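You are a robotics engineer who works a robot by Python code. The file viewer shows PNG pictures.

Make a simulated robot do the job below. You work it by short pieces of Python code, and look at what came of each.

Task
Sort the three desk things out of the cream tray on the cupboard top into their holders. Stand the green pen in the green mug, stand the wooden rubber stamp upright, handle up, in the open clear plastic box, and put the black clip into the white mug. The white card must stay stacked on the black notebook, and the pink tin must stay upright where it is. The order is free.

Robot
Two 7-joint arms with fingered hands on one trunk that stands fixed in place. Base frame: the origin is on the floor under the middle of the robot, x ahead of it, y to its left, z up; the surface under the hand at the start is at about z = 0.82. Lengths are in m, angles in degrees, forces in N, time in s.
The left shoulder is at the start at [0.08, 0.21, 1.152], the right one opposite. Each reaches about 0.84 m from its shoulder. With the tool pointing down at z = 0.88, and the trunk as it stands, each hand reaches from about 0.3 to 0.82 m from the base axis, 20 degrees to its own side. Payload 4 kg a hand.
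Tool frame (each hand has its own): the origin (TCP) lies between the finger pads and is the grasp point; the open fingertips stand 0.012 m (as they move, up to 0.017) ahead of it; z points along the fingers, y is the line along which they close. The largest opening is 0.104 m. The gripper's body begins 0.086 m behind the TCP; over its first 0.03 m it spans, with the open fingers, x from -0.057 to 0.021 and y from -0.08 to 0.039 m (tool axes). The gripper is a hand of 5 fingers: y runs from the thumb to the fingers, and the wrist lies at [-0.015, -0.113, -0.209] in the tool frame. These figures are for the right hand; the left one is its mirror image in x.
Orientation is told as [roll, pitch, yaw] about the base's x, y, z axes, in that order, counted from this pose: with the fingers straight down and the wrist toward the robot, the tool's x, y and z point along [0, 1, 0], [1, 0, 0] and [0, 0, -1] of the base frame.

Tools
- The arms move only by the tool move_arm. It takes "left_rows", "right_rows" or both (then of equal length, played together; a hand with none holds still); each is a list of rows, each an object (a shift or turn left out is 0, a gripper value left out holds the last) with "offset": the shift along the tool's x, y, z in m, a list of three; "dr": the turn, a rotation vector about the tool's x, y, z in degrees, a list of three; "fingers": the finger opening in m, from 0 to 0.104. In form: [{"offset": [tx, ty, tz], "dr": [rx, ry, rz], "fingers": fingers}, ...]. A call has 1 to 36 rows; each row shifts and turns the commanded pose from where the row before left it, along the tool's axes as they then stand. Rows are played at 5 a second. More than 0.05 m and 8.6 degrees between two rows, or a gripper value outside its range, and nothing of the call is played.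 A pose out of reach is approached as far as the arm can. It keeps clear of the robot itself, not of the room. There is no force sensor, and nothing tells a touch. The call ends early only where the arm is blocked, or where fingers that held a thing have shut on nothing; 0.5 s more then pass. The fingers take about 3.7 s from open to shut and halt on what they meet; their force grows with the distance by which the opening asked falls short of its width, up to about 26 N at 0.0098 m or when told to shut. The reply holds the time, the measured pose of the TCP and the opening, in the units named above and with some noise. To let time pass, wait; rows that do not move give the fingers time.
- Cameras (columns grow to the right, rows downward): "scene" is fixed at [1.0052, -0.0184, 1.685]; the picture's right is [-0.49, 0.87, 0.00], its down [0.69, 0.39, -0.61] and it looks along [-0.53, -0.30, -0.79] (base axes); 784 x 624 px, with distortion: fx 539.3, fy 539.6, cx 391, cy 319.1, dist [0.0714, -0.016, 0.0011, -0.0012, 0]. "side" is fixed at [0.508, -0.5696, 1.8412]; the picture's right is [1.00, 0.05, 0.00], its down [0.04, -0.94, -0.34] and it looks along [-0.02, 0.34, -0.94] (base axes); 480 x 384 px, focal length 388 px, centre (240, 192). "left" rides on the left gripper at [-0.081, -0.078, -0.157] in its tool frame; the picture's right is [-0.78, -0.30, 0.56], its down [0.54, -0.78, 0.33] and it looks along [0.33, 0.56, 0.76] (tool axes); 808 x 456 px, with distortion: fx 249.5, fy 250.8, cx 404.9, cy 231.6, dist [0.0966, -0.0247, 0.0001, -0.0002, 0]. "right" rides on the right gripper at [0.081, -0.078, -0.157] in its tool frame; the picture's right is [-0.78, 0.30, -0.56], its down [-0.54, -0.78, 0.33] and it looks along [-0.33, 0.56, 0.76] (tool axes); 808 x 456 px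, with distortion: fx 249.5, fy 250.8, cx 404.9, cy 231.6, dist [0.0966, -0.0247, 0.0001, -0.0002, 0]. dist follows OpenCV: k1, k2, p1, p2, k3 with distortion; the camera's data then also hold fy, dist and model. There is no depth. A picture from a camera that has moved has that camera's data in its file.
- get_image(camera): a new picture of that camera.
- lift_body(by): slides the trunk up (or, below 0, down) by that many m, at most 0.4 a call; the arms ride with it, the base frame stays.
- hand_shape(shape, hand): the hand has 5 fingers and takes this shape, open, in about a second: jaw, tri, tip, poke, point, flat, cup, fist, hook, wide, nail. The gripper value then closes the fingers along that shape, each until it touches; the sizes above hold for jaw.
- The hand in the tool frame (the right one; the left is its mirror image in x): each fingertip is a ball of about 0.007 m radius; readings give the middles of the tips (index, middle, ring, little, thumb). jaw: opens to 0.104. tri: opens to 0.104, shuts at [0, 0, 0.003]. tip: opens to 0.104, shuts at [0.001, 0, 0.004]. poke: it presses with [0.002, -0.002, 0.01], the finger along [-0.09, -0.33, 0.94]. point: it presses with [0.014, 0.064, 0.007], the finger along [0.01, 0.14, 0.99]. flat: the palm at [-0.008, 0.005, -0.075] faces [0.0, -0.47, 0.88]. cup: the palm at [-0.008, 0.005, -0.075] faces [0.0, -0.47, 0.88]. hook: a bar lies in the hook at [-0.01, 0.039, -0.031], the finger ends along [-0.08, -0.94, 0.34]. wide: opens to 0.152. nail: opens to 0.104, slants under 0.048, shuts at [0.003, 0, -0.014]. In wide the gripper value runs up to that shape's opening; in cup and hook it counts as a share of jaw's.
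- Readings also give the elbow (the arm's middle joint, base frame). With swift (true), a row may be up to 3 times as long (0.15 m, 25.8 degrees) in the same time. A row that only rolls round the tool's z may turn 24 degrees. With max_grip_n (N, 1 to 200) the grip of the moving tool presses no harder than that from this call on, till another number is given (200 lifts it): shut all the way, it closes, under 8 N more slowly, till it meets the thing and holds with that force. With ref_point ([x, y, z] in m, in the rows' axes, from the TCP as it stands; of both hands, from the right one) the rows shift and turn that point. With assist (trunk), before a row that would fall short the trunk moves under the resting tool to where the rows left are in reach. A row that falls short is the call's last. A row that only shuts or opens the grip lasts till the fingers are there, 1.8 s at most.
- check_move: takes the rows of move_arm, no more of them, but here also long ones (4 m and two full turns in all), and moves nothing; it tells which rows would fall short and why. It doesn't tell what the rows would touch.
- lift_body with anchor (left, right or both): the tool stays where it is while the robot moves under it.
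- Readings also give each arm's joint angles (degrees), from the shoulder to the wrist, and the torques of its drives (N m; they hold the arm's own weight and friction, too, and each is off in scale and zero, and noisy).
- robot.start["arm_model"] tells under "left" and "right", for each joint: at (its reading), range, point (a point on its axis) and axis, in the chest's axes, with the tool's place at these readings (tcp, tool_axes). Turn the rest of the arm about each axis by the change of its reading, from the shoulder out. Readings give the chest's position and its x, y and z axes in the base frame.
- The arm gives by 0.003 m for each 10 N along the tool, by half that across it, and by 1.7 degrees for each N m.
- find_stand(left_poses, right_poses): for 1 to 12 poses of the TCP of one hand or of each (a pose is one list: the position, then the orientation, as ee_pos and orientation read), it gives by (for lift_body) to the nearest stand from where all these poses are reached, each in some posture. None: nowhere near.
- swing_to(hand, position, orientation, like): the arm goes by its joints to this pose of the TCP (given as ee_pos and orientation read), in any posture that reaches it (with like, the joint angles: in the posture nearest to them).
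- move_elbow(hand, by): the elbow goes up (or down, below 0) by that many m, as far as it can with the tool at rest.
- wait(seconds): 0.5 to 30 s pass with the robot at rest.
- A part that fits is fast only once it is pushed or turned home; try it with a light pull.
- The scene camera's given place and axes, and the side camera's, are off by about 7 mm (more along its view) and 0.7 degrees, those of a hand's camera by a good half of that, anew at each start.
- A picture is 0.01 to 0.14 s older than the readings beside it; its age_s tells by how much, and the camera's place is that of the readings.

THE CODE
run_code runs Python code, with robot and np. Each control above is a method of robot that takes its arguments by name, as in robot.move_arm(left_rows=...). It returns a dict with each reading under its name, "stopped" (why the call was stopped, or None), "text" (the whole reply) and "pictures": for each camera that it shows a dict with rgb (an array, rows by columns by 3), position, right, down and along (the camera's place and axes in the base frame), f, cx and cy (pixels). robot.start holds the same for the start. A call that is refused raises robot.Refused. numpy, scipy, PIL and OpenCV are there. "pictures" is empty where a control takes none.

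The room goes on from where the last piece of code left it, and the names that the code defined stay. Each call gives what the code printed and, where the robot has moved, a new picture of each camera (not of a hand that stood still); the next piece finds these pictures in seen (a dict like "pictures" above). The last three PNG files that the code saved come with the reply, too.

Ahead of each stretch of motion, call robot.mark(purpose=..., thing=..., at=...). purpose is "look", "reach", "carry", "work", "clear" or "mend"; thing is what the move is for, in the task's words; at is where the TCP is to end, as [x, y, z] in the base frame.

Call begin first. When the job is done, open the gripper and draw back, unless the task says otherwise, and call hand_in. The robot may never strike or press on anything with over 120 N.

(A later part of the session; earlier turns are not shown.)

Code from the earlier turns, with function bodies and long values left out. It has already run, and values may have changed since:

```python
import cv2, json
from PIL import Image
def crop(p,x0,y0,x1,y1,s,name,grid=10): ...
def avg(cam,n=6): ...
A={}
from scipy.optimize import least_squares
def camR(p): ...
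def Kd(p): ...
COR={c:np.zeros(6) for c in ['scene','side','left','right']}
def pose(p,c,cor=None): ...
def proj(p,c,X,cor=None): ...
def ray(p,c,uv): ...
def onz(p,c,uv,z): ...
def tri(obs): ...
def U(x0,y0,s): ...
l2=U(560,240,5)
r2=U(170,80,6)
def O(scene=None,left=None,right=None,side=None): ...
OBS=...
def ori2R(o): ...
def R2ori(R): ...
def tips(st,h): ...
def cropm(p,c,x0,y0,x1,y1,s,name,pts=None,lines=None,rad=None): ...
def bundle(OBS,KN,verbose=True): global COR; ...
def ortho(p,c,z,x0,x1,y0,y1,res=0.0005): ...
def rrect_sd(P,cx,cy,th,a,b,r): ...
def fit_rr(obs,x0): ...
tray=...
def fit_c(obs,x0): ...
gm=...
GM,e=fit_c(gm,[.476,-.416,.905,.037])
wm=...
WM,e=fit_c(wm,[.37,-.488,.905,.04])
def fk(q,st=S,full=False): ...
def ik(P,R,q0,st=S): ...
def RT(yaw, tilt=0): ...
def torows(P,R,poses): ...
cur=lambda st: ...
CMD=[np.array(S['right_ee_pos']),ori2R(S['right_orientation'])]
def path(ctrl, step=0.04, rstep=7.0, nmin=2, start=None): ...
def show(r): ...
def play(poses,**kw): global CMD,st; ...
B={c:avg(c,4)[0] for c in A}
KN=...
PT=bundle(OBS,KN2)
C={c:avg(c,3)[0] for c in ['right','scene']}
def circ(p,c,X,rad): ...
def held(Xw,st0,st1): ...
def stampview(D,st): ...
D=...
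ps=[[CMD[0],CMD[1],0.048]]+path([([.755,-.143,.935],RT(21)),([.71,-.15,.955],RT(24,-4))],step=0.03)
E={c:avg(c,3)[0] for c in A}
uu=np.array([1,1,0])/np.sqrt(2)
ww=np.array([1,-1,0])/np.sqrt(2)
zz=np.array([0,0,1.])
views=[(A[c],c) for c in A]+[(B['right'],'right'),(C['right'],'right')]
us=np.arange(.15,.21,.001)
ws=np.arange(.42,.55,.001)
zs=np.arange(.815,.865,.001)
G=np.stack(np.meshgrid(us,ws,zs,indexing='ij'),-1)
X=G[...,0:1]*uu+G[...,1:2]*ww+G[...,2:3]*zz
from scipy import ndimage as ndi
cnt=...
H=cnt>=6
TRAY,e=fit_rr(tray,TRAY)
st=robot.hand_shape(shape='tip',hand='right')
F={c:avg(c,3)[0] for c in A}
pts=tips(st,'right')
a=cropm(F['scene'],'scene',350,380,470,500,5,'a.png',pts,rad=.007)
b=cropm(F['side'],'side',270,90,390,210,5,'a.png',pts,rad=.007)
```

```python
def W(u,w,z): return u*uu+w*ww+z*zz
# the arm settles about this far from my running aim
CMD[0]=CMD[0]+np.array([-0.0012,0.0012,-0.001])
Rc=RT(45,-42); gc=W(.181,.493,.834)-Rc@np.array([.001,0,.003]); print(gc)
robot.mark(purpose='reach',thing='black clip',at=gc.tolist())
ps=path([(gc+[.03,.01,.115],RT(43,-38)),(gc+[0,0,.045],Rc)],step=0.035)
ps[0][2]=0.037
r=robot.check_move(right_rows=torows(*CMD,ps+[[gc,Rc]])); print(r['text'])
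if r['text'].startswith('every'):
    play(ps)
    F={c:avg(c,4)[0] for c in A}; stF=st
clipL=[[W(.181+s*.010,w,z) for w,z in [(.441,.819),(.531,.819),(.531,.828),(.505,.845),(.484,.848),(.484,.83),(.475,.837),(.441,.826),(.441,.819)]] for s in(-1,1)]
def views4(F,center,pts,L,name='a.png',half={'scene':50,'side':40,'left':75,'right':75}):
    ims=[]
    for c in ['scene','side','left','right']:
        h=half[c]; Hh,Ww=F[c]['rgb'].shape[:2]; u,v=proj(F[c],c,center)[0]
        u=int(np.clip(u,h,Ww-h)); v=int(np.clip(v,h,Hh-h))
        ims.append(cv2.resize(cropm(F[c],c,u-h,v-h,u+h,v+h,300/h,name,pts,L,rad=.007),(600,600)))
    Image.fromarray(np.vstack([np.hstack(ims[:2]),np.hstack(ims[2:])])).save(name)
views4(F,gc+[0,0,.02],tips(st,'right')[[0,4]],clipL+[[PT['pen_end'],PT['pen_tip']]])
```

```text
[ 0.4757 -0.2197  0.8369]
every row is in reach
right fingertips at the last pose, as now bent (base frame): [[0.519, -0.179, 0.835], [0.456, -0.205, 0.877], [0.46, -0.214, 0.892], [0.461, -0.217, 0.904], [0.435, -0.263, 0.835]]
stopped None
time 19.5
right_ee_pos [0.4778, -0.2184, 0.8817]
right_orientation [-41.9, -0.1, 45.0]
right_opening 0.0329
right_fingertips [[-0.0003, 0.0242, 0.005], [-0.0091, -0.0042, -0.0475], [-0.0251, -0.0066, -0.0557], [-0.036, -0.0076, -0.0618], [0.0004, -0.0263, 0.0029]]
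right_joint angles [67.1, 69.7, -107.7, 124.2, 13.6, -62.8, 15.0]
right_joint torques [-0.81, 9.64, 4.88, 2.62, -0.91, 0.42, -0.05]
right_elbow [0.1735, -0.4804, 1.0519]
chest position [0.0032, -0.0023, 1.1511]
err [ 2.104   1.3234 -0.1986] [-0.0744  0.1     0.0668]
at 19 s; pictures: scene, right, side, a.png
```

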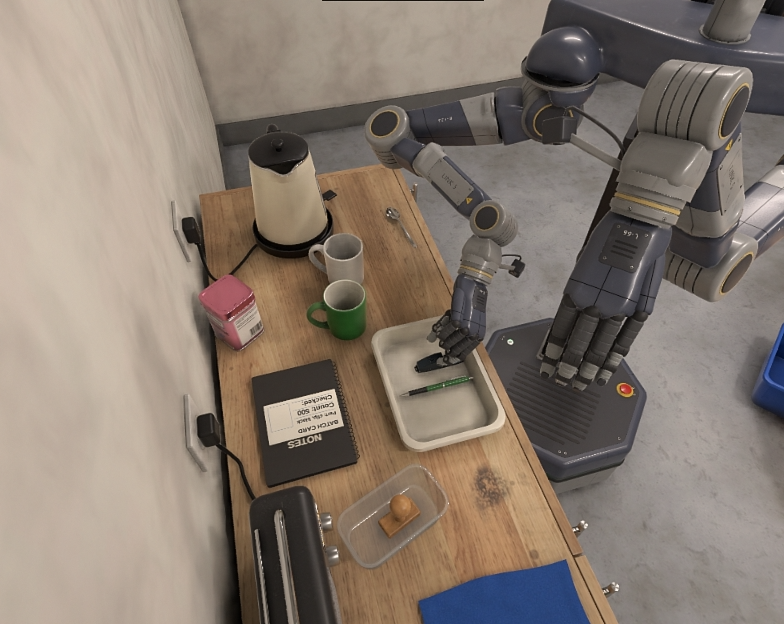

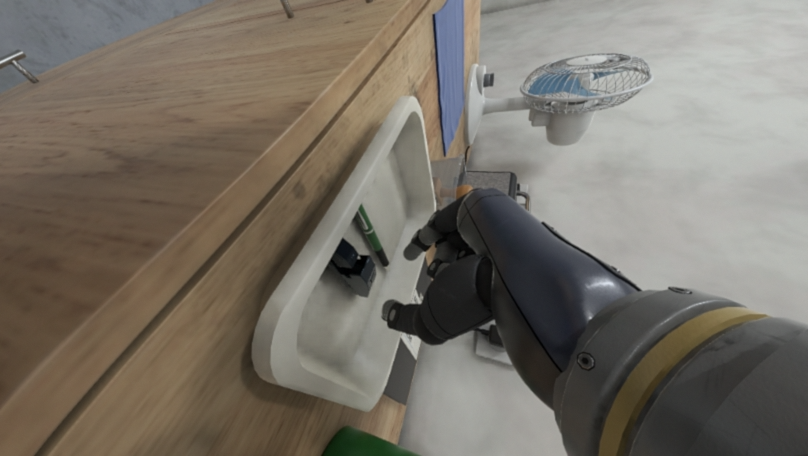

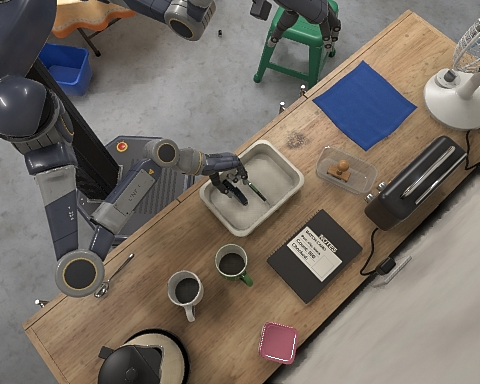

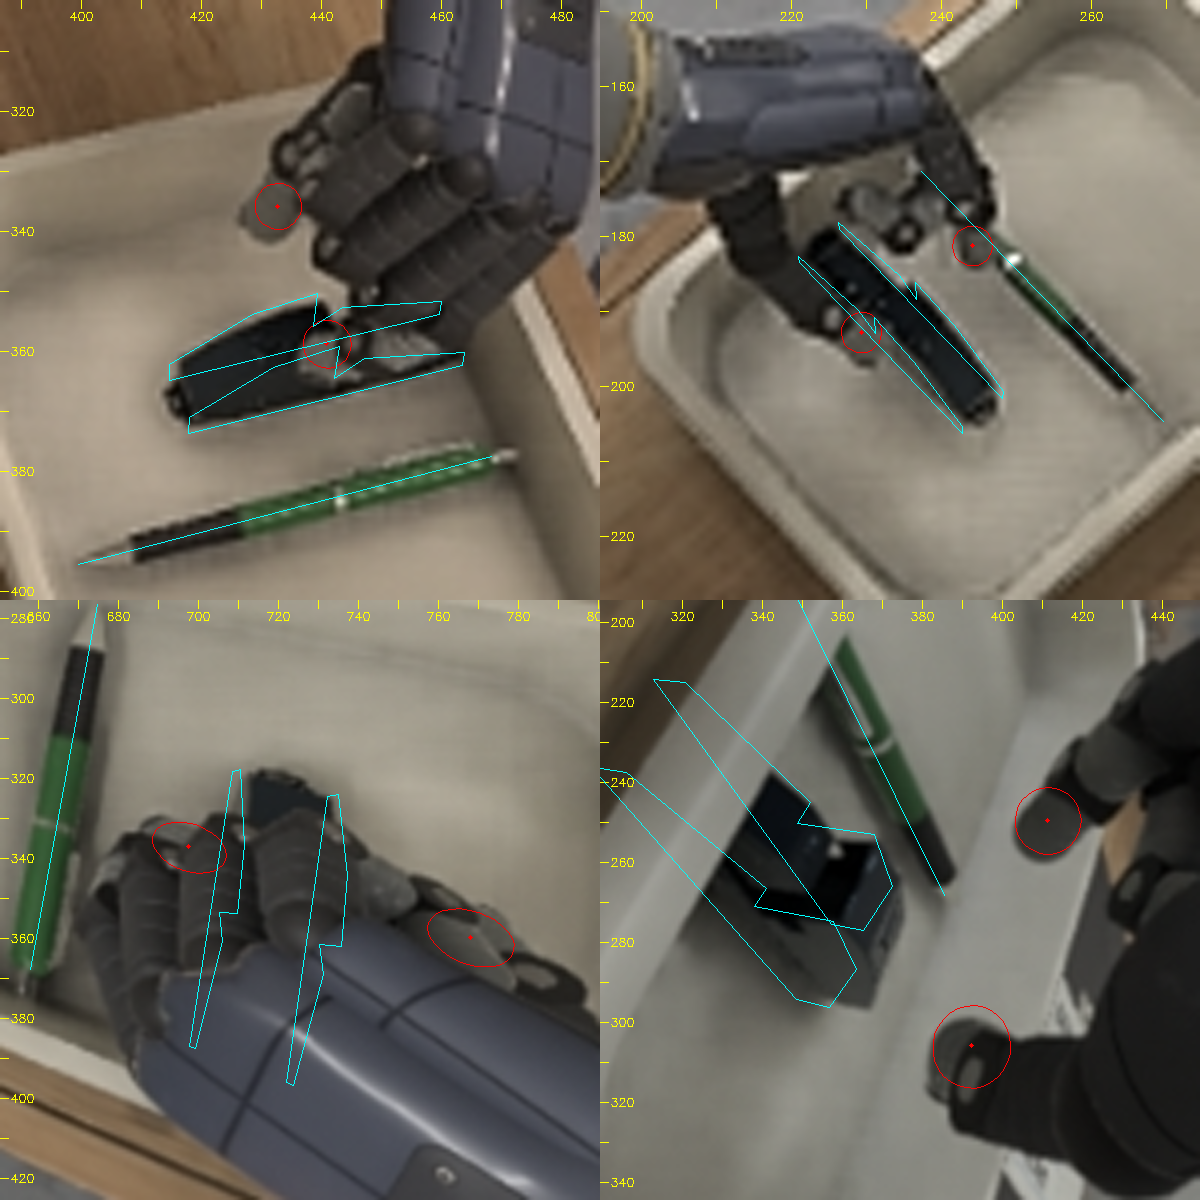

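```python
crop(F['right'],320,190,410,310,8,'a.png')
crop(E['right'],350,170,400,220,8,'b.png'); a=np.array(Image.open('b.png'))
crop(D['right'],350,170,400,220,8,'b.png'); b=np.array(Image.open('b.png'))
crop(E['right'],380,400,480,450,8,'b.png'); c_=np.array(Image.open('b.png'))
Image.fromarray(np.vstack([np.hstack([a,b]),c_])).save('b.png')
```

```text
at 19 s; pictures: a.png, b.png
```

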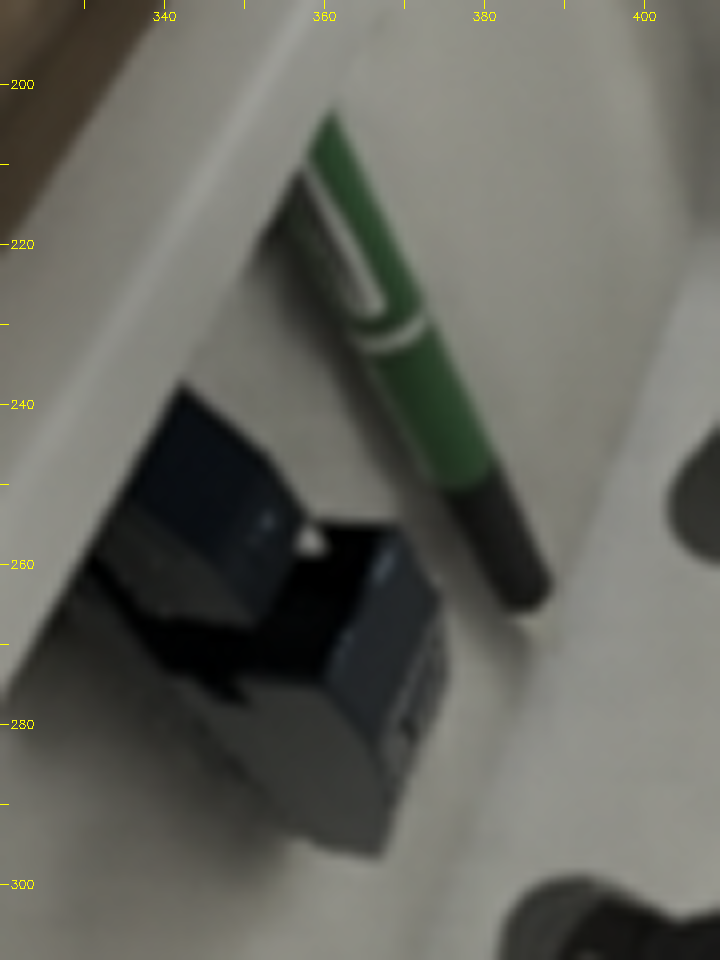

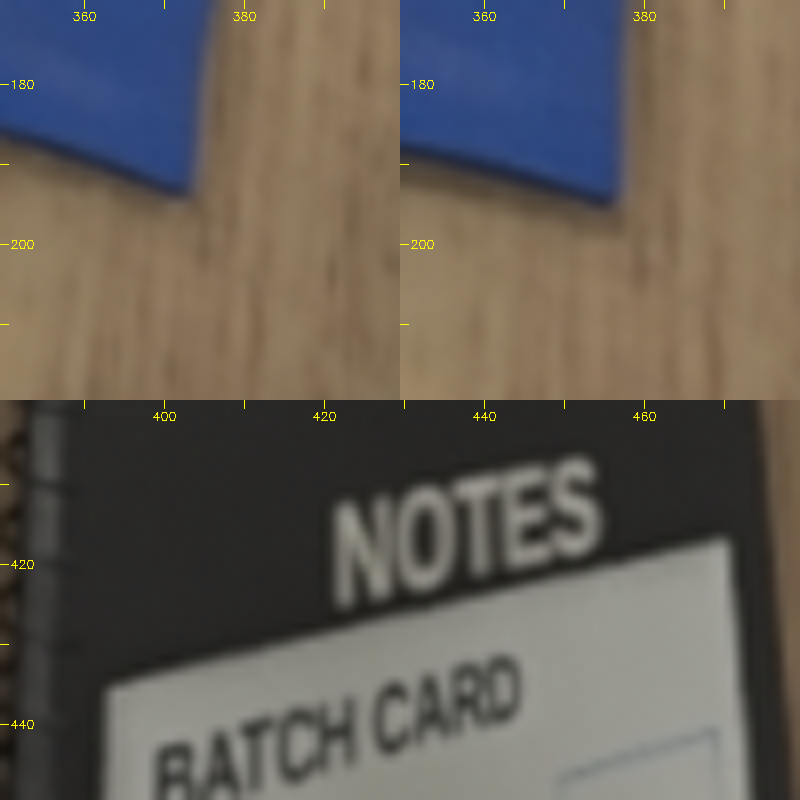

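```python
uf=U(320,190,8); ue=U(350,170,8); uc=U(380,400,8)
OBS['pen_ring'].append((F['right'],'right',uf(390,331)));OBS['pen_gb'].append((F['right'],'right',uf(469,472)));OBS['pen_bs'].append((F['right'],'right',uf(531,599)))
OBS['cloth']+= [(E['right'],'right',ue(192,193)),(D['right'],'right',ue(220,201))]
OBS['cTL'].append((E['right'],'right',uc(105,289)));OBS['cTR'].append((E['right'],'right',uc(729,137)))
cc=U(370,335,6); cb=U(335,330,6); cs=U(405,340,14)
OBS['k1']=O(cs(457,295),l2(740,585),r2(473,632))+[(C['right'],'right',cc(370,245)),(B['right'],'right',cb(360,237)),(F['right'],'right',uf(397,525))]
OBS['k2']=O(cs(503,170),l2(867,622))+[(C['right'],'right',cc(420,397)),(B['right'],'right',cb(402,358)),(F['right'],'right',uf(327,680))]
OBS['k1'][0]=(A['scene'],'scene',cs(548,280))
PT0=bundle(OBS,[],False); print({k:PT0[k] for k in ['pen_ring','gm','wm']},COR['right'])
KN2=[(p,c,uv,X+np.array([0,0,-0.005]),sg*2.5) for p,c,uv,X,sg in KN]
PT=bundle(OBS,KN2)
for k in ['pen_end','pen_ring','pen_gb','pen_bs','pen_tip','k1','k2']: print(k,PT[k]@uu,PT[k]@ww,PT[k][2])
TRAY,e=fit_rr(tray,TRAY);print(TRAY, TRAY[:2]@uu[:2],TRAY[:2]@ww[:2])
GM,e=fit_c(gm,GM);WM,e=fit_c(wm,WM);print(GM,WM)
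t=tips(st,'right')[[0,4]];print(t@uu,t@ww,t[:,2])
```

```text
{'pen_ring': array([ 0.5117, -0.1902,  0.8327]), 'gm': array([ 0.4751, -0.4162,  0.9161]), 'wm': array([ 0.3685, -0.4872,  0.915 ])} [ 0.0017 -0.0016 -0.0102  0.0021 -0.0026 -0.0029]
scene [-1.2496 -0.4824 10.0675] [0.0921 0.0489 0.2242]
side [-2.4403  2.6545  3.2598] [-0.2494 -0.0351 -0.2807]
left [-1.1047 -1.259  -8.1449] [ 0.0591 -0.0005 -0.3258]
right [-0.1079 -2.116  -8.4576] [ 0.1193 -0.0788 -0.2274]
cTL [ 0.6693 -0.3013  0.8341] [0.001  0.0007 0.0012] [0.4, 0.2, 0.9, 0.5, 0.8]
cTR [ 0.76   -0.3912  0.8343] [0.0011 0.0009 0.0012] [0.2, 0.3, 1.1, 0.1, 0.4]
cBR [ 0.7061 -0.445   0.8341] [0.0012 0.0009 0.0013] [0.2, 0.3, 0.4, 0.2]
cBL [ 0.6161 -0.3558  0.834 ] [0.0011 0.0007 0.0012] [0.2, 0.2, 0.0, 0.2]
pen_bs [ 0.5584 -0.2352  0.831 ] [0.001  0.0006 0.001 ] [0.3, 0.4, 0.3, 0.3, 0.5]
pen_gb [ 0.5348 -0.2122  0.8314] [0.001  0.0006 0.001 ] [0.9, 0.3, 0.3, 0.2, 0.4]
pen_ring [ 0.5127 -0.1898  0.8307] [0.0009 0.0006 0.001 ] [0.9, 0.5, 0.1, 0.1, 1.6]
pen_end [ 0.4774 -0.1543  0.8312] [0.0009 0.0006 0.0014] [0.3, 0.3, 0.5, 0.6]
pen_tip [ 0.5701 -0.247   0.8295] [0.001  0.0007 0.0015] [0.4, 0.4, 0.5, 0.3]
ball [ 0.5253 -0.1404  0.8863] [0.0008 0.0005 0.0011] [0.3, 0.5, 0.1, 0.3, 0.4]
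sA [ 0.5361 -0.1718  0.8422] [0.0009 0.0006 0.0015] [0.6, 0.4, 0.4, 0.2]
sB [ 0.5569 -0.1527  0.839 ] [0.0009 0.0006 0.0014] [0.2, 0.4, 0.4, 0.5]
sC [ 0.5153 -0.1097  0.8396] [0.0009 0.0006 0.0014] [0.2, 0.3, 0.2]
sD [ 0.4947 -0.1294  0.8401] [0.0009 0.0006 0.0014] [0.6, 0.7, 0.1, 0.5]
cloth [ 0.8408 -0.0684  0.8268] [0.0011 0.0007 0.0013] [0.2, 1.0, 0.6, 0.4, 0.4, 0.6, 0.2]
gm [ 0.4762 -0.4157  0.914 ] [0.0012 0.0008 0.0014] [0.2, 0.1, 0.2]
wm [ 0.3697 -0.4867  0.9127] [0.0012 0.0009 0.0017] [0.2, 0.2, 0.5]
k1 [ 0.4769 -0.2052  0.8521] [0.0009 0.0005 0.001 ] [0.6, 0.7, 0.7, 0.3, 0.7, 0.3]
k2 [ 0.4634 -0.2183  0.8528] [0.0009 0.0005 0.0009] [0.5, 0.5, 0.2, 0.0, 0.6]
[('scene', [-0.4, 0.5]), ('scene', [-0.4, 0.2]), ('scene', [-0.7, 0.8]), ('scene', [-2.3, 0.2]), ('scene', [1.0, 1.1]), ('scene', [1.2, -0.2]), ('scene', [0.9, -0.3]), ('scene', [2.0, 0.9]), ('scene', [0.6, 1.2]), ('side', [0.6, 1.2]), ('side', [0.2, 1.0]), ('left', [3.9, 2.4]), ('left', [4.5, 3.1]), ('left', [2.2, -4.0]), ('right', [-5.5, 4.3]), ('right', [-6.3, 4.6]), ('right', [-4.2, -4.8]), ('right', [-2.9, 4.3]), ('right', [-3.4, 2.3]), ('right', [-4.6, 2.7]), ('right', [-1.9, 4.4])]
pen_end 0.2284675243309955 0.4467377981858045 0.831183112726374
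pen_ring 0.22834314000786735 0.49672236993969726 0.8306696719362537
pen_gb 0.22812121145216283 0.5282555306088207 0.8314161173286745
pen_bs 0.22854451854643995 0.5611666205257594 0.8309550802949538
pen_tip 0.22846819999656973 0.5778002945574897 0.8295457717690403
k1 0.19211330355332817 0.48227143841389924 0.8521069136223413
k2 0.17329556914450983 0.48206588389264216 0.8527926917150298
[ 0.518  -0.204   0.7791  0.1151  0.0799  0.0266  0.86  ] 0.22201453327437098 0.5105778592675684
[ 0.4764 -0.4159  0.9154  0.0373] [ 0.3706 -0.4861  0.9152  0.0379]
[0.2076 0.1571] [0.4959 0.4939] [0.8782 0.8792]
at 19 s; pictures: none, as the robot has not moved
```

```python
VW=[(A['scene'],'scene'),(A['side'],'side'),(A['left'],'left'),(A['right'],'right'),(B['right'],'right'),(C['right'],'right'),(D['right'],'right'),(E['right'],'right'),(F['right'],'right')]
def ortho_raw(p,c,z,x0,x1,y0,y1,res):
    xs=np.arange(x0,x1,res); ys=np.arange(y1,y0,-res); X,Y=np.meshgrid(xs,ys); Pw=np.c_[X.ravel(),Y.ravel(),np.full(X.size,z)]
    t,R=pose(p,c); q=(Pw-t)@R; uv=proj(p,c,Pw).astype(np.float32); uv[(q[:,2]<0.42*np.linalg.norm(q,axis=1))]=-50
    return cv2.remap(p['rgb'],uv[:,0].reshape(X.shape),uv[:,1].reshape(X.shape),cv2.INTER_CUBIC)
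ZT=0.823
OI=[ortho_raw(p,c,ZT,.2,1.0,-.6,.1,.001) for p,c in VW]
Image.fromarray(cv2.resize(np.vstack([np.hstack(OI[i:i+3]) for i in (0,3,6)]),None,fx=.6,fy=.6,interpolation=cv2.INTER_AREA)).save('a.png')
views4(F,gc+[0,0,.02],tips(st,'right')[[0,4]],[[PT['pen_end'],PT['pen_tip']],[PT['k1'],PT['k2']]],'b.png',{'scene':30,'side':25,'left':60,'right':60})
```

```text
at 19 s; pictures: a.png, b.png
```

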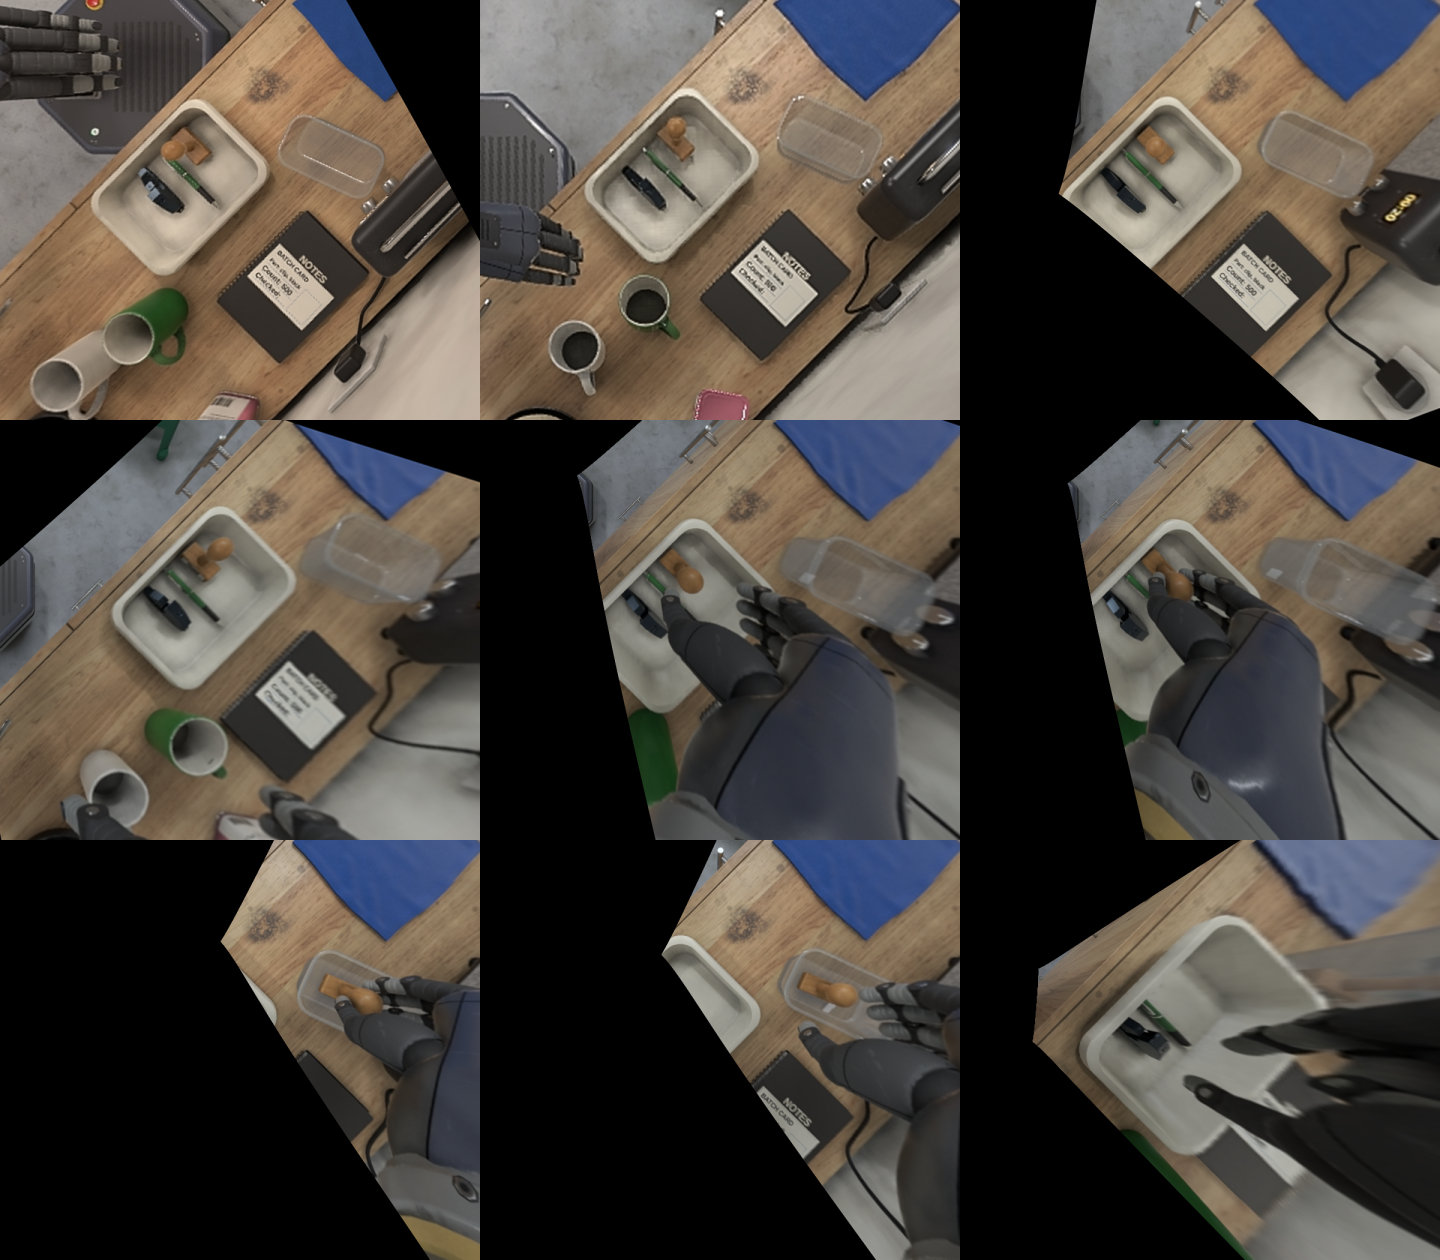

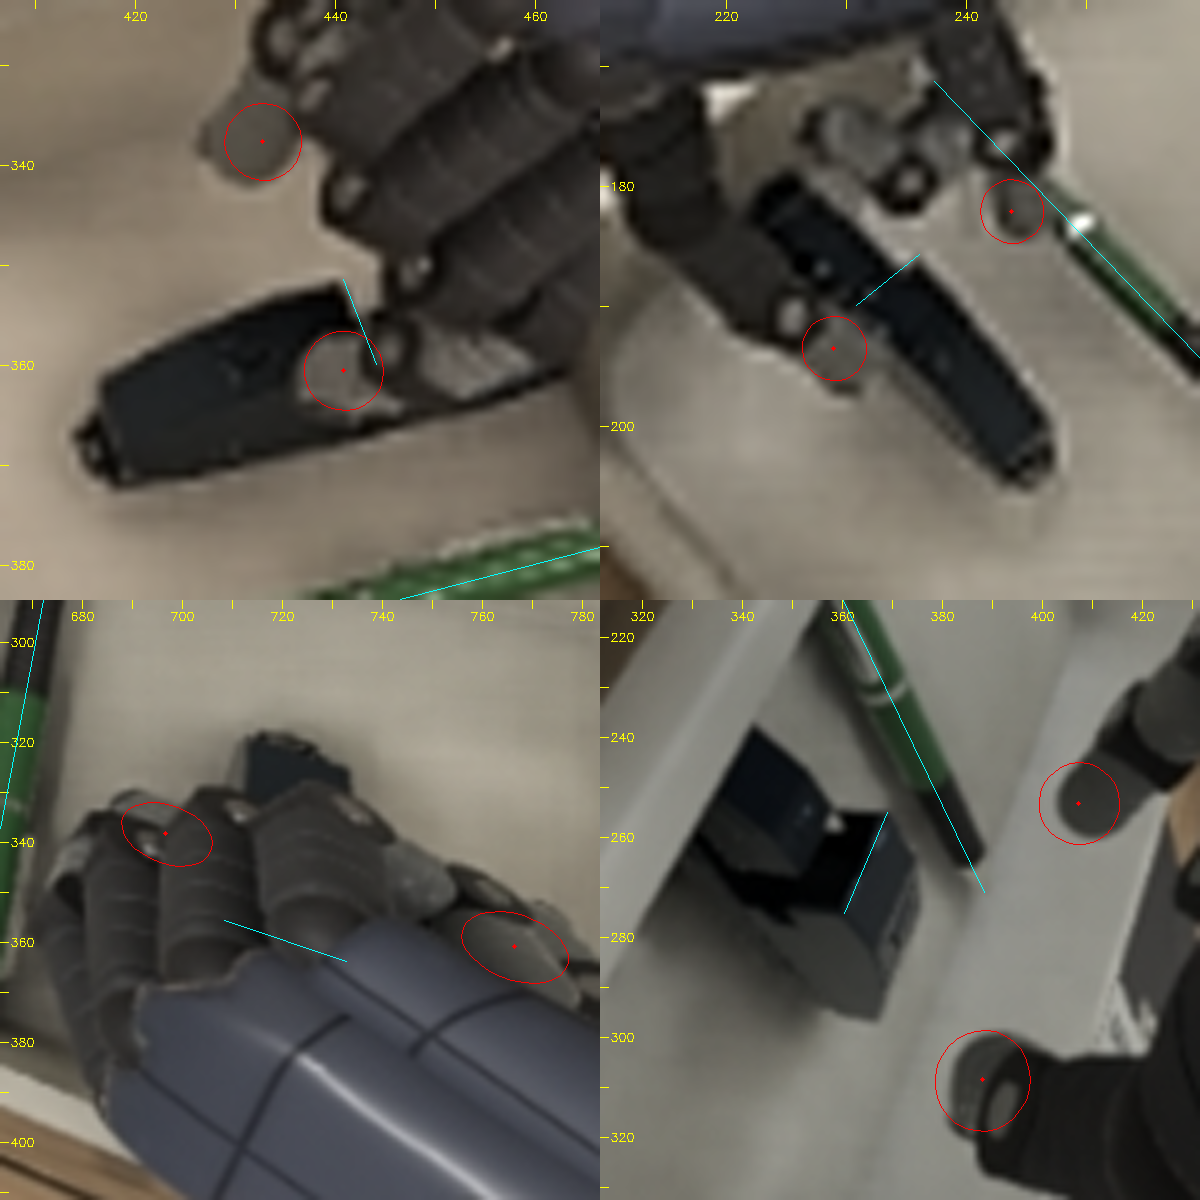

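```python
def patchobs(x,y,z,ids,h=0.03,ref=None):
    res=.0005; out=[]
    def hp(i,hh):
        g=ortho_raw(*VW[i],z,x-hh,x+hh+1e-6,y-hh-1e-6,y+hh,res).astype(np.float32).mean(2)
        return cv2.GaussianBlur(g,(0,0),3)-cv2.GaussianBlur(g,(0,0),14)
    T=hp(ids[0],h+.012)[24:-24,24:-24]
    for i in ids:
        m=cv2.matchTemplate(hp(i,h+.012),T,cv2.TM_CCOEFF_NORMED); _,mx,_,(a,b)=cv2.minMaxLoc(m)
        if mx<0.7 or min(a,b)<1 or max(a,b)>46: continue
        da=(m[b,a-1]-m[b,a+1])/(2*(m[b,a-1]-2*m[b,a]+m[b,a+1])); db=(m[b-1,a]-m[b+1,a])/(2*(m[b-1,a]-2*m[b,a]+m[b+1,a]))
        d=np.array([(a+da-24)*res,-(b+db-24)*res,0]); out.append((*VW[i],proj(*VW[i],np.array([x,y,z])+d)[0])); print(i,(d[:2]*1000).round(1),round(mx,2),end=' | ')
    print(); return out
PO={'t_knot':patchobs(.642,-.04,ZT,[7,0,1,2,3,4,5,6],.035),'t_2':patchobs(.69,.02,ZT,[7,0,1,2,4,5,6],.025),'t_3':patchobs(.70,-.03,ZT,[7,0,2,4,5,6],.025),
'notes':patchobs(.718,-.335,.834,[2,0,1,3,7],.025),'t_gap':patchobs(.325,-.245,ZT,[3,0],.02),'t_4':patchobs(.89,-.33,ZT,[0,1],.012)}
PO.pop('t_4')
uq=U(315,213,5); tF=np.array(stF['right_fingertips'])
u,v=proj(F['scene'],'scene',gc+[0,0,.02])[0].astype(int); us_=U(u-30,v-30,10)
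u,v=proj(F['side'],'side',gc+[0,0,.02])[0].astype(int); ud_=U(u-25,v-25,12)
u,v=proj(F['right'],'right',gc+[0,0,.02])[0].astype(int); ur_=U(u-60,v-60,5)
tf=tips(stF,'right'); zF=cur(stF)[1][:,2]
KN3=[(p,c,uv,X,sg*1.5,np.array([0,0,-1.])) for p,c,uv,X,sg in KN if not (c in('left','right') and uv[1]>340)]
KN3+=[(F['scene'],'scene',us_(252,133),tf[4],1,zF),(F['scene'],'scene',us_(337,375),tf[0],1,zF),(F['side'],'side',ud_(238,352),tf[4],1,zF),(F['side'],'side',ud_(420,210),tf[0],1,zF),(F['right'],'right',ur_(492,203),tf[0],1,zF),(F['right'],'right',ur_(392,478),tf[4],1.5,zF)]
def bundle2(OBS,KN,fs=0.003):
    global COR
    names=[n for n in OBS if len(OBS[n])>1]; cams=list(COR)
    vids=[]; 
    for n in names:
        for p,c,uv in OBS[n]:
            if c=='right' and id(p) not in vids: vids.append(id(p))
    nP=24+3*len(names)
    x0=np.r_[np.concatenate([COR[c] for c in cams]),np.concatenate([tri(OBS[n]) for n in names]),np.zeros(6*len(vids)),0.002]
    def res(x):
        cor={c:x[6*i:6*i+6] for i,c in enumerate(cams)}; r=[]
        for c in cams:
            k=1 if c in('scene','side') else 0.55
            r+=list(cor[c]/(k*np.array([.005,.005,.010,.008,.008,.008])))
        dv={v:x[nP+6*i:nP+6*i+6] for i,v in enumerate(vids)}
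        for v in vids: r+=list(dv[v]/np.array([.0004]*3+[.001]*3))
        for j,n in enumerate(names):
            X=x[24+3*j:27+3*j]
            for p,c,uv in OBS[n]: r+=list((proj(p,c,X,{c:cor[c]+dv.get(id(p),0)})[0]-uv)/(0.2 if n in PO else 0.5))
        for p,c,uv,X,sg,zd in KN: r+=list((proj(p,c,X+zd*x[-1],cor)[0]-uv)/sg)
        r.append((x[-1]-.002)/.003)
        for grp in (['cTL','cTR','cBR','cBL'],[n for n in names if n.startswith('t_')]):
            zs=np.array([x[24+3*names.index(n)+2] for n in grp]); r+=list((zs-zs.mean())/0.0004)
        return np.array(r)
    s=least_squares(res,x0,loss='soft_l1',f_scale=2,x_scale=0.001)
    COR={c:s.x[6*i:6*i+6] for i,c in enumerate(cams)}
    PT={n:s.x[24+3*j:27+3*j] for j,n in enumerate(names)}; sd_=np.sqrt(np.diag(np.linalg.inv(s.jac.T@s.jac)))
    for c in cams: print(c,COR[c][:3]*1000,np.degrees(COR[c][3:]))
    print('tipoff',s.x[-1],'cost',s.cost,len(s.fun))
    for j,n in enumerate(names):
        if n[:2] in('pe','t_','k1','k2','gm','wm','ba'): print(n,PT[n],round(PT[n]@uu,4),round(PT[n]@ww,4),sd_[24+3*j:27+3*j])
    return PT
OBS.update(PO)
PT=bundle2(OBS,KN3)
```

```text
7 [-0. -0.] 1.0 | 0 [ 2.2 -1.5] 0.99 | 1 [ 1.6 -2.7] 0.93 | 2 [ 1.5 -1.5] 0.99 | 3 [ 0.6 -1.6] 0.95 | 4 [ 1.2 -0.5] 0.99 | 5 [ 0.  -0.9] 0.99 | 6 [ 1.3 -0.6] 0.97 | 
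7 [-0. -0.] 1.0 | 0 [ 2.3 -1.4] 0.99 | 1 [ 1.7 -3.2] 0.9 | 2 [ 1.3 -1.8] 0.99 | 4 [ 1.1 -0.6] 0.99 | 5 [-0.9 -1.6] 0.99 | 6 [ 1.1 -1.2] 0.97 | 
7 [-0. -0.] 1.0 | 0 [ 2.2 -1.6] 0.99 | 2 [ 1.6 -1.7] 0.99 | 4 [ 1.1 -0.6] 0.99 | 5 [-0.5 -0.9] 0.99 | 6 [ 1.1 -0.7] 0.99 | 
2 [ 0. -0.] 1.0 | 0 [ 0.8 -0.2] 0.98 | 1 [ 1.2 -0.8] 0.93 | 3 [1.9 0.4] 0.92 | 7 [-0.4  0.7] 0.97 | 
3 [-0. -0.] 1.0 | 0 [5.5 2.3] 0.88 | 
0 [-0. -0.] 1.0 | 
scene [-1.9963  0.5538  7.6339] [0.2772 0.1442 0.216 ]
side [-1.9515  2.7628  1.4431] [-0.1968 -0.1604 -0.2225]
left [-2.0177 -0.2465 -9.9087] [ 0.0264  0.0431 -0.3849]
right [ 0.0194 -1.6279 -9.1282] [ 0.0273 -0.1296 -0.214 ]
tipoff -0.0009745430795498442 cost 65.36339719985561 345
pen_bs [ 0.5567 -0.2351  0.8316] 0.2274 0.5599 [0.0008 0.0006 0.0011]
pen_gb [ 0.5331 -0.2121  0.8321] 0.2269 0.5269 [0.0007 0.0006 0.0011]
pen_ring [ 0.5109 -0.1897  0.8315] 0.2271 0.4954 [0.0007 0.0006 0.0011]
pen_end [ 0.4757 -0.1543  0.8325] 0.2272 0.4455 [0.0007 0.0006 0.0015]
pen_tip [ 0.5684 -0.2469  0.8306] 0.2273 0.5765 [0.0008 0.0007 0.0016]
ball [ 0.5236 -0.1404  0.8872] 0.271 0.4695 [0.0006 0.0005 0.0013]
gm [ 0.4744 -0.4155  0.9153] 0.0416 0.6292 [0.001  0.0008 0.0016]
wm [ 0.3679 -0.4863  0.9145] -0.0837 0.604 [0.001  0.001  0.0018]
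k1 [ 0.4752 -0.2051  0.8529] 0.191 0.481 [0.0006 0.0005 0.001 ]
k2 [ 0.4617 -0.2182  0.8536] 0.1722 0.4808 [0.0007 0.0006 0.001 ]
t_knot [ 0.6421 -0.0409  0.8219] 0.4251 0.483 [0.0006 0.0005 0.0011]
t_2 [0.6904 0.0191 0.8214] 0.5017 0.4747 [0.0006 0.0005 0.0012]
t_3 [ 0.7003 -0.031   0.8216] 0.4733 0.5171 [0.0006 0.0005 0.0012]
t_gap [ 0.3243 -0.244   0.821 ] 0.0567 0.4019 [0.0007 0.0007 0.0012]
at 19 s; pictures: none, as the robot has not moved
```

```python
TRAY,e=fit_rr(tray,TRAY);GM,e=fit_c(gm,GM);WM,e=fit_c(wm,WM);print(TRAY,GM,WM)
pc=tips(st,'right')[[0,4]].mean(0); d=W(.1816,.4945,.840)-pc; print(d)
ps=path([(CMD[0]+d,Rc)],step=0.02); ps.append([ps[-1][0],Rc,0.0])
robot.mark(purpose='reach',thing='black clip',at=(cur(st)[0]+d).tolist())
play(ps,max_grip_n=13); stG=st
Gp={c:avg(c,3)[0] for c in A}
clipL=[np.array([W(.1816+s*.0094,w,z) for w,z in [(.440,.8263),(.531,.8263),(.529,.837),(.505,.851),(.481,.853),(.481,.838),(.475,.846),(.440,.834),(.440,.8263)]]) for s in(-1,1)]
views4(Gp,cur(st)[0],tips(st,'right')[[0,4]],clipL)
```

```text
[ 0.5162 -0.2039  0.7785  0.1151  0.0799  0.0262  0.8607] [ 0.4744 -0.4159  0.9167  0.0373] [ 0.3685 -0.4859  0.9171  0.038 ]
[-0.0008 -0.0003 -0.0387]
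stopped None
time 22.2
right_ee_pos [0.4765, -0.2201, 0.8423]
right_orientation [-41.9, -0.1, 45.0]
right_opening 0.0129
right_fingertips [[0.0012, 0.0124, 0.0035], [-0.0092, -0.0021, -0.0512], [-0.0237, -0.0074, -0.0599], [-0.0344, -0.0083, -0.0658], [0.0002, -0.0161, 0.0036]]
right_joint angles [69.0, 64.9, -114.7, 120.3, 4.8, -58.6, 17.2]
right_joint torques [-0.76, 8.16, 4.15, 3.43, -0.94, 0.41, -0.05]
right_elbow [0.1583, -0.4739, 1.0303]
chest position [0.0034, -0.0018, 1.151]
err [ 1.6293 -0.1007 -0.8738] [-0.0744  0.1     0.0668]
at 22 s; pictures: scene, right, side, a.png
```

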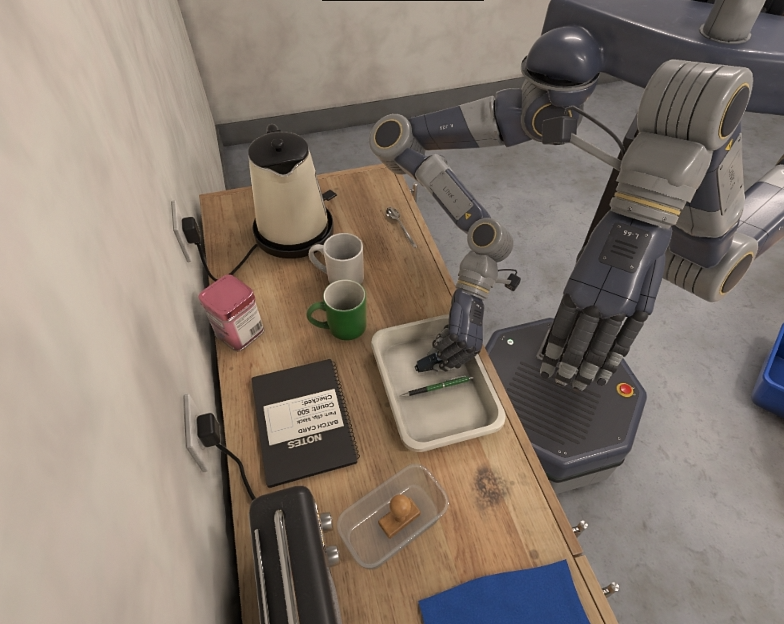

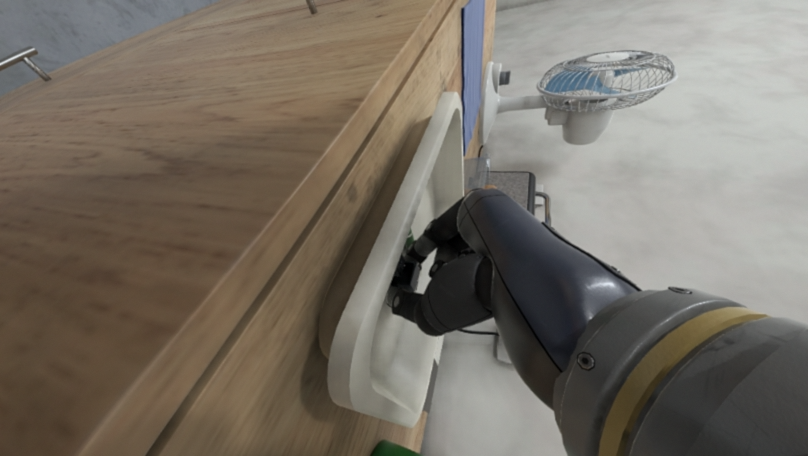

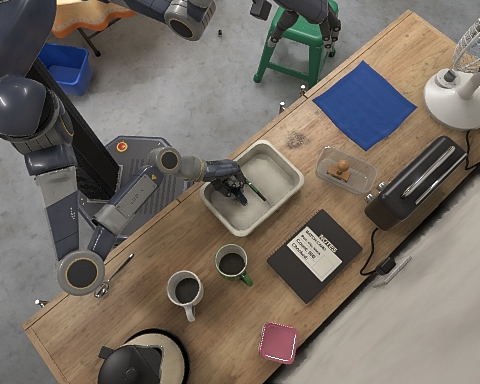

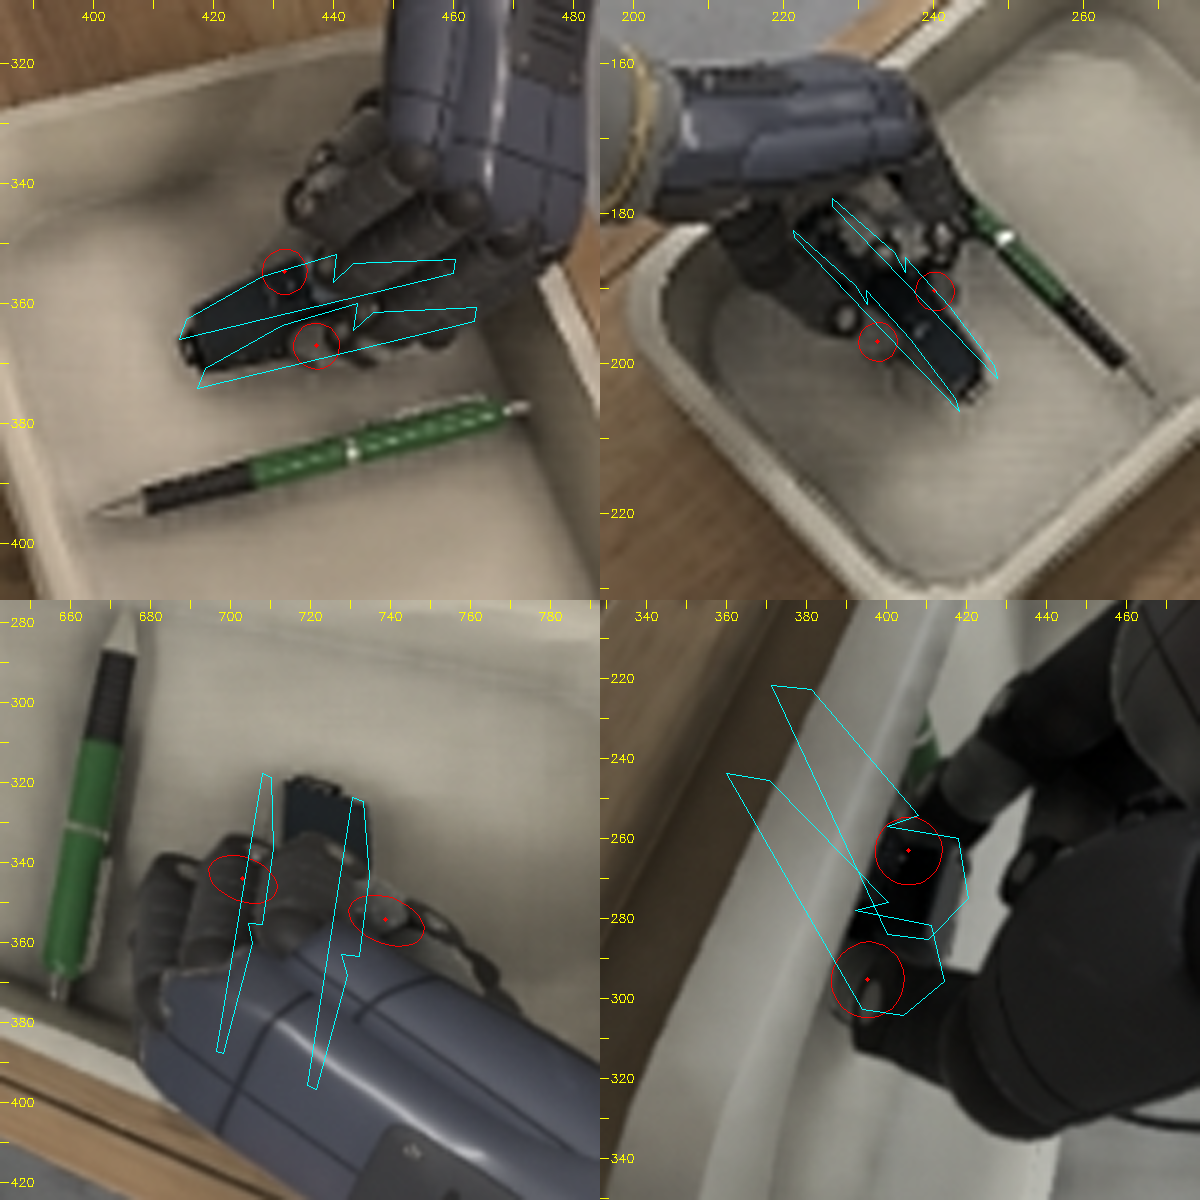

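```python
robot.mark(purpose='carry',thing='black clip',at=[0.366,-0.488,0.93])
P=CMD[0]
ps=path([(P+[.003,-.003,.04],Rc),(P+[0,-.018,.075],RT(41,-38))],step=0.025)
play(ps)
Hh={c:avg(c,3)[0] for c in A}; stH=st
views4(Hh,cur(st)[0],tips(st,'right')[[0,4]],[held(L-0.002*uu,stG,st) for L in clipL])
print('kettle knob',tri(O((280,146),None,None,(137,373))))
```

```text
stopped None
time 23.9
right_ee_pos [0.476, -0.2396, 0.9168]
right_orientation [-38.1, -0.3, 40.9]
right_opening 0.0127
right_fingertips [[0.0012, 0.0124, 0.0035], [-0.0084, -0.0016, -0.0585], [-0.0246, -0.004, -0.0664], [-0.0367, -0.0051, -0.071], [0.0002, -0.0161, 0.0036]]
right_joint angles [68.4, 76.1, -99.3, 125.7, 27.3, -65.0, 14.7]
right_joint torques [-0.11, 9.59, 5.22, 1.56, -0.8, 0.58, -0.04]
right_elbow [0.1716, -0.4887, 1.0832]
chest position [0.0035, -0.0019, 1.1508]
err [ 1.1293 -1.6007 -1.3738] [-0.1746 -0.1003  0.2637]
kettle knob [ 0.3174 -0.6529  1.058 ]
at 24 s; pictures: scene, right, side, a.png
```

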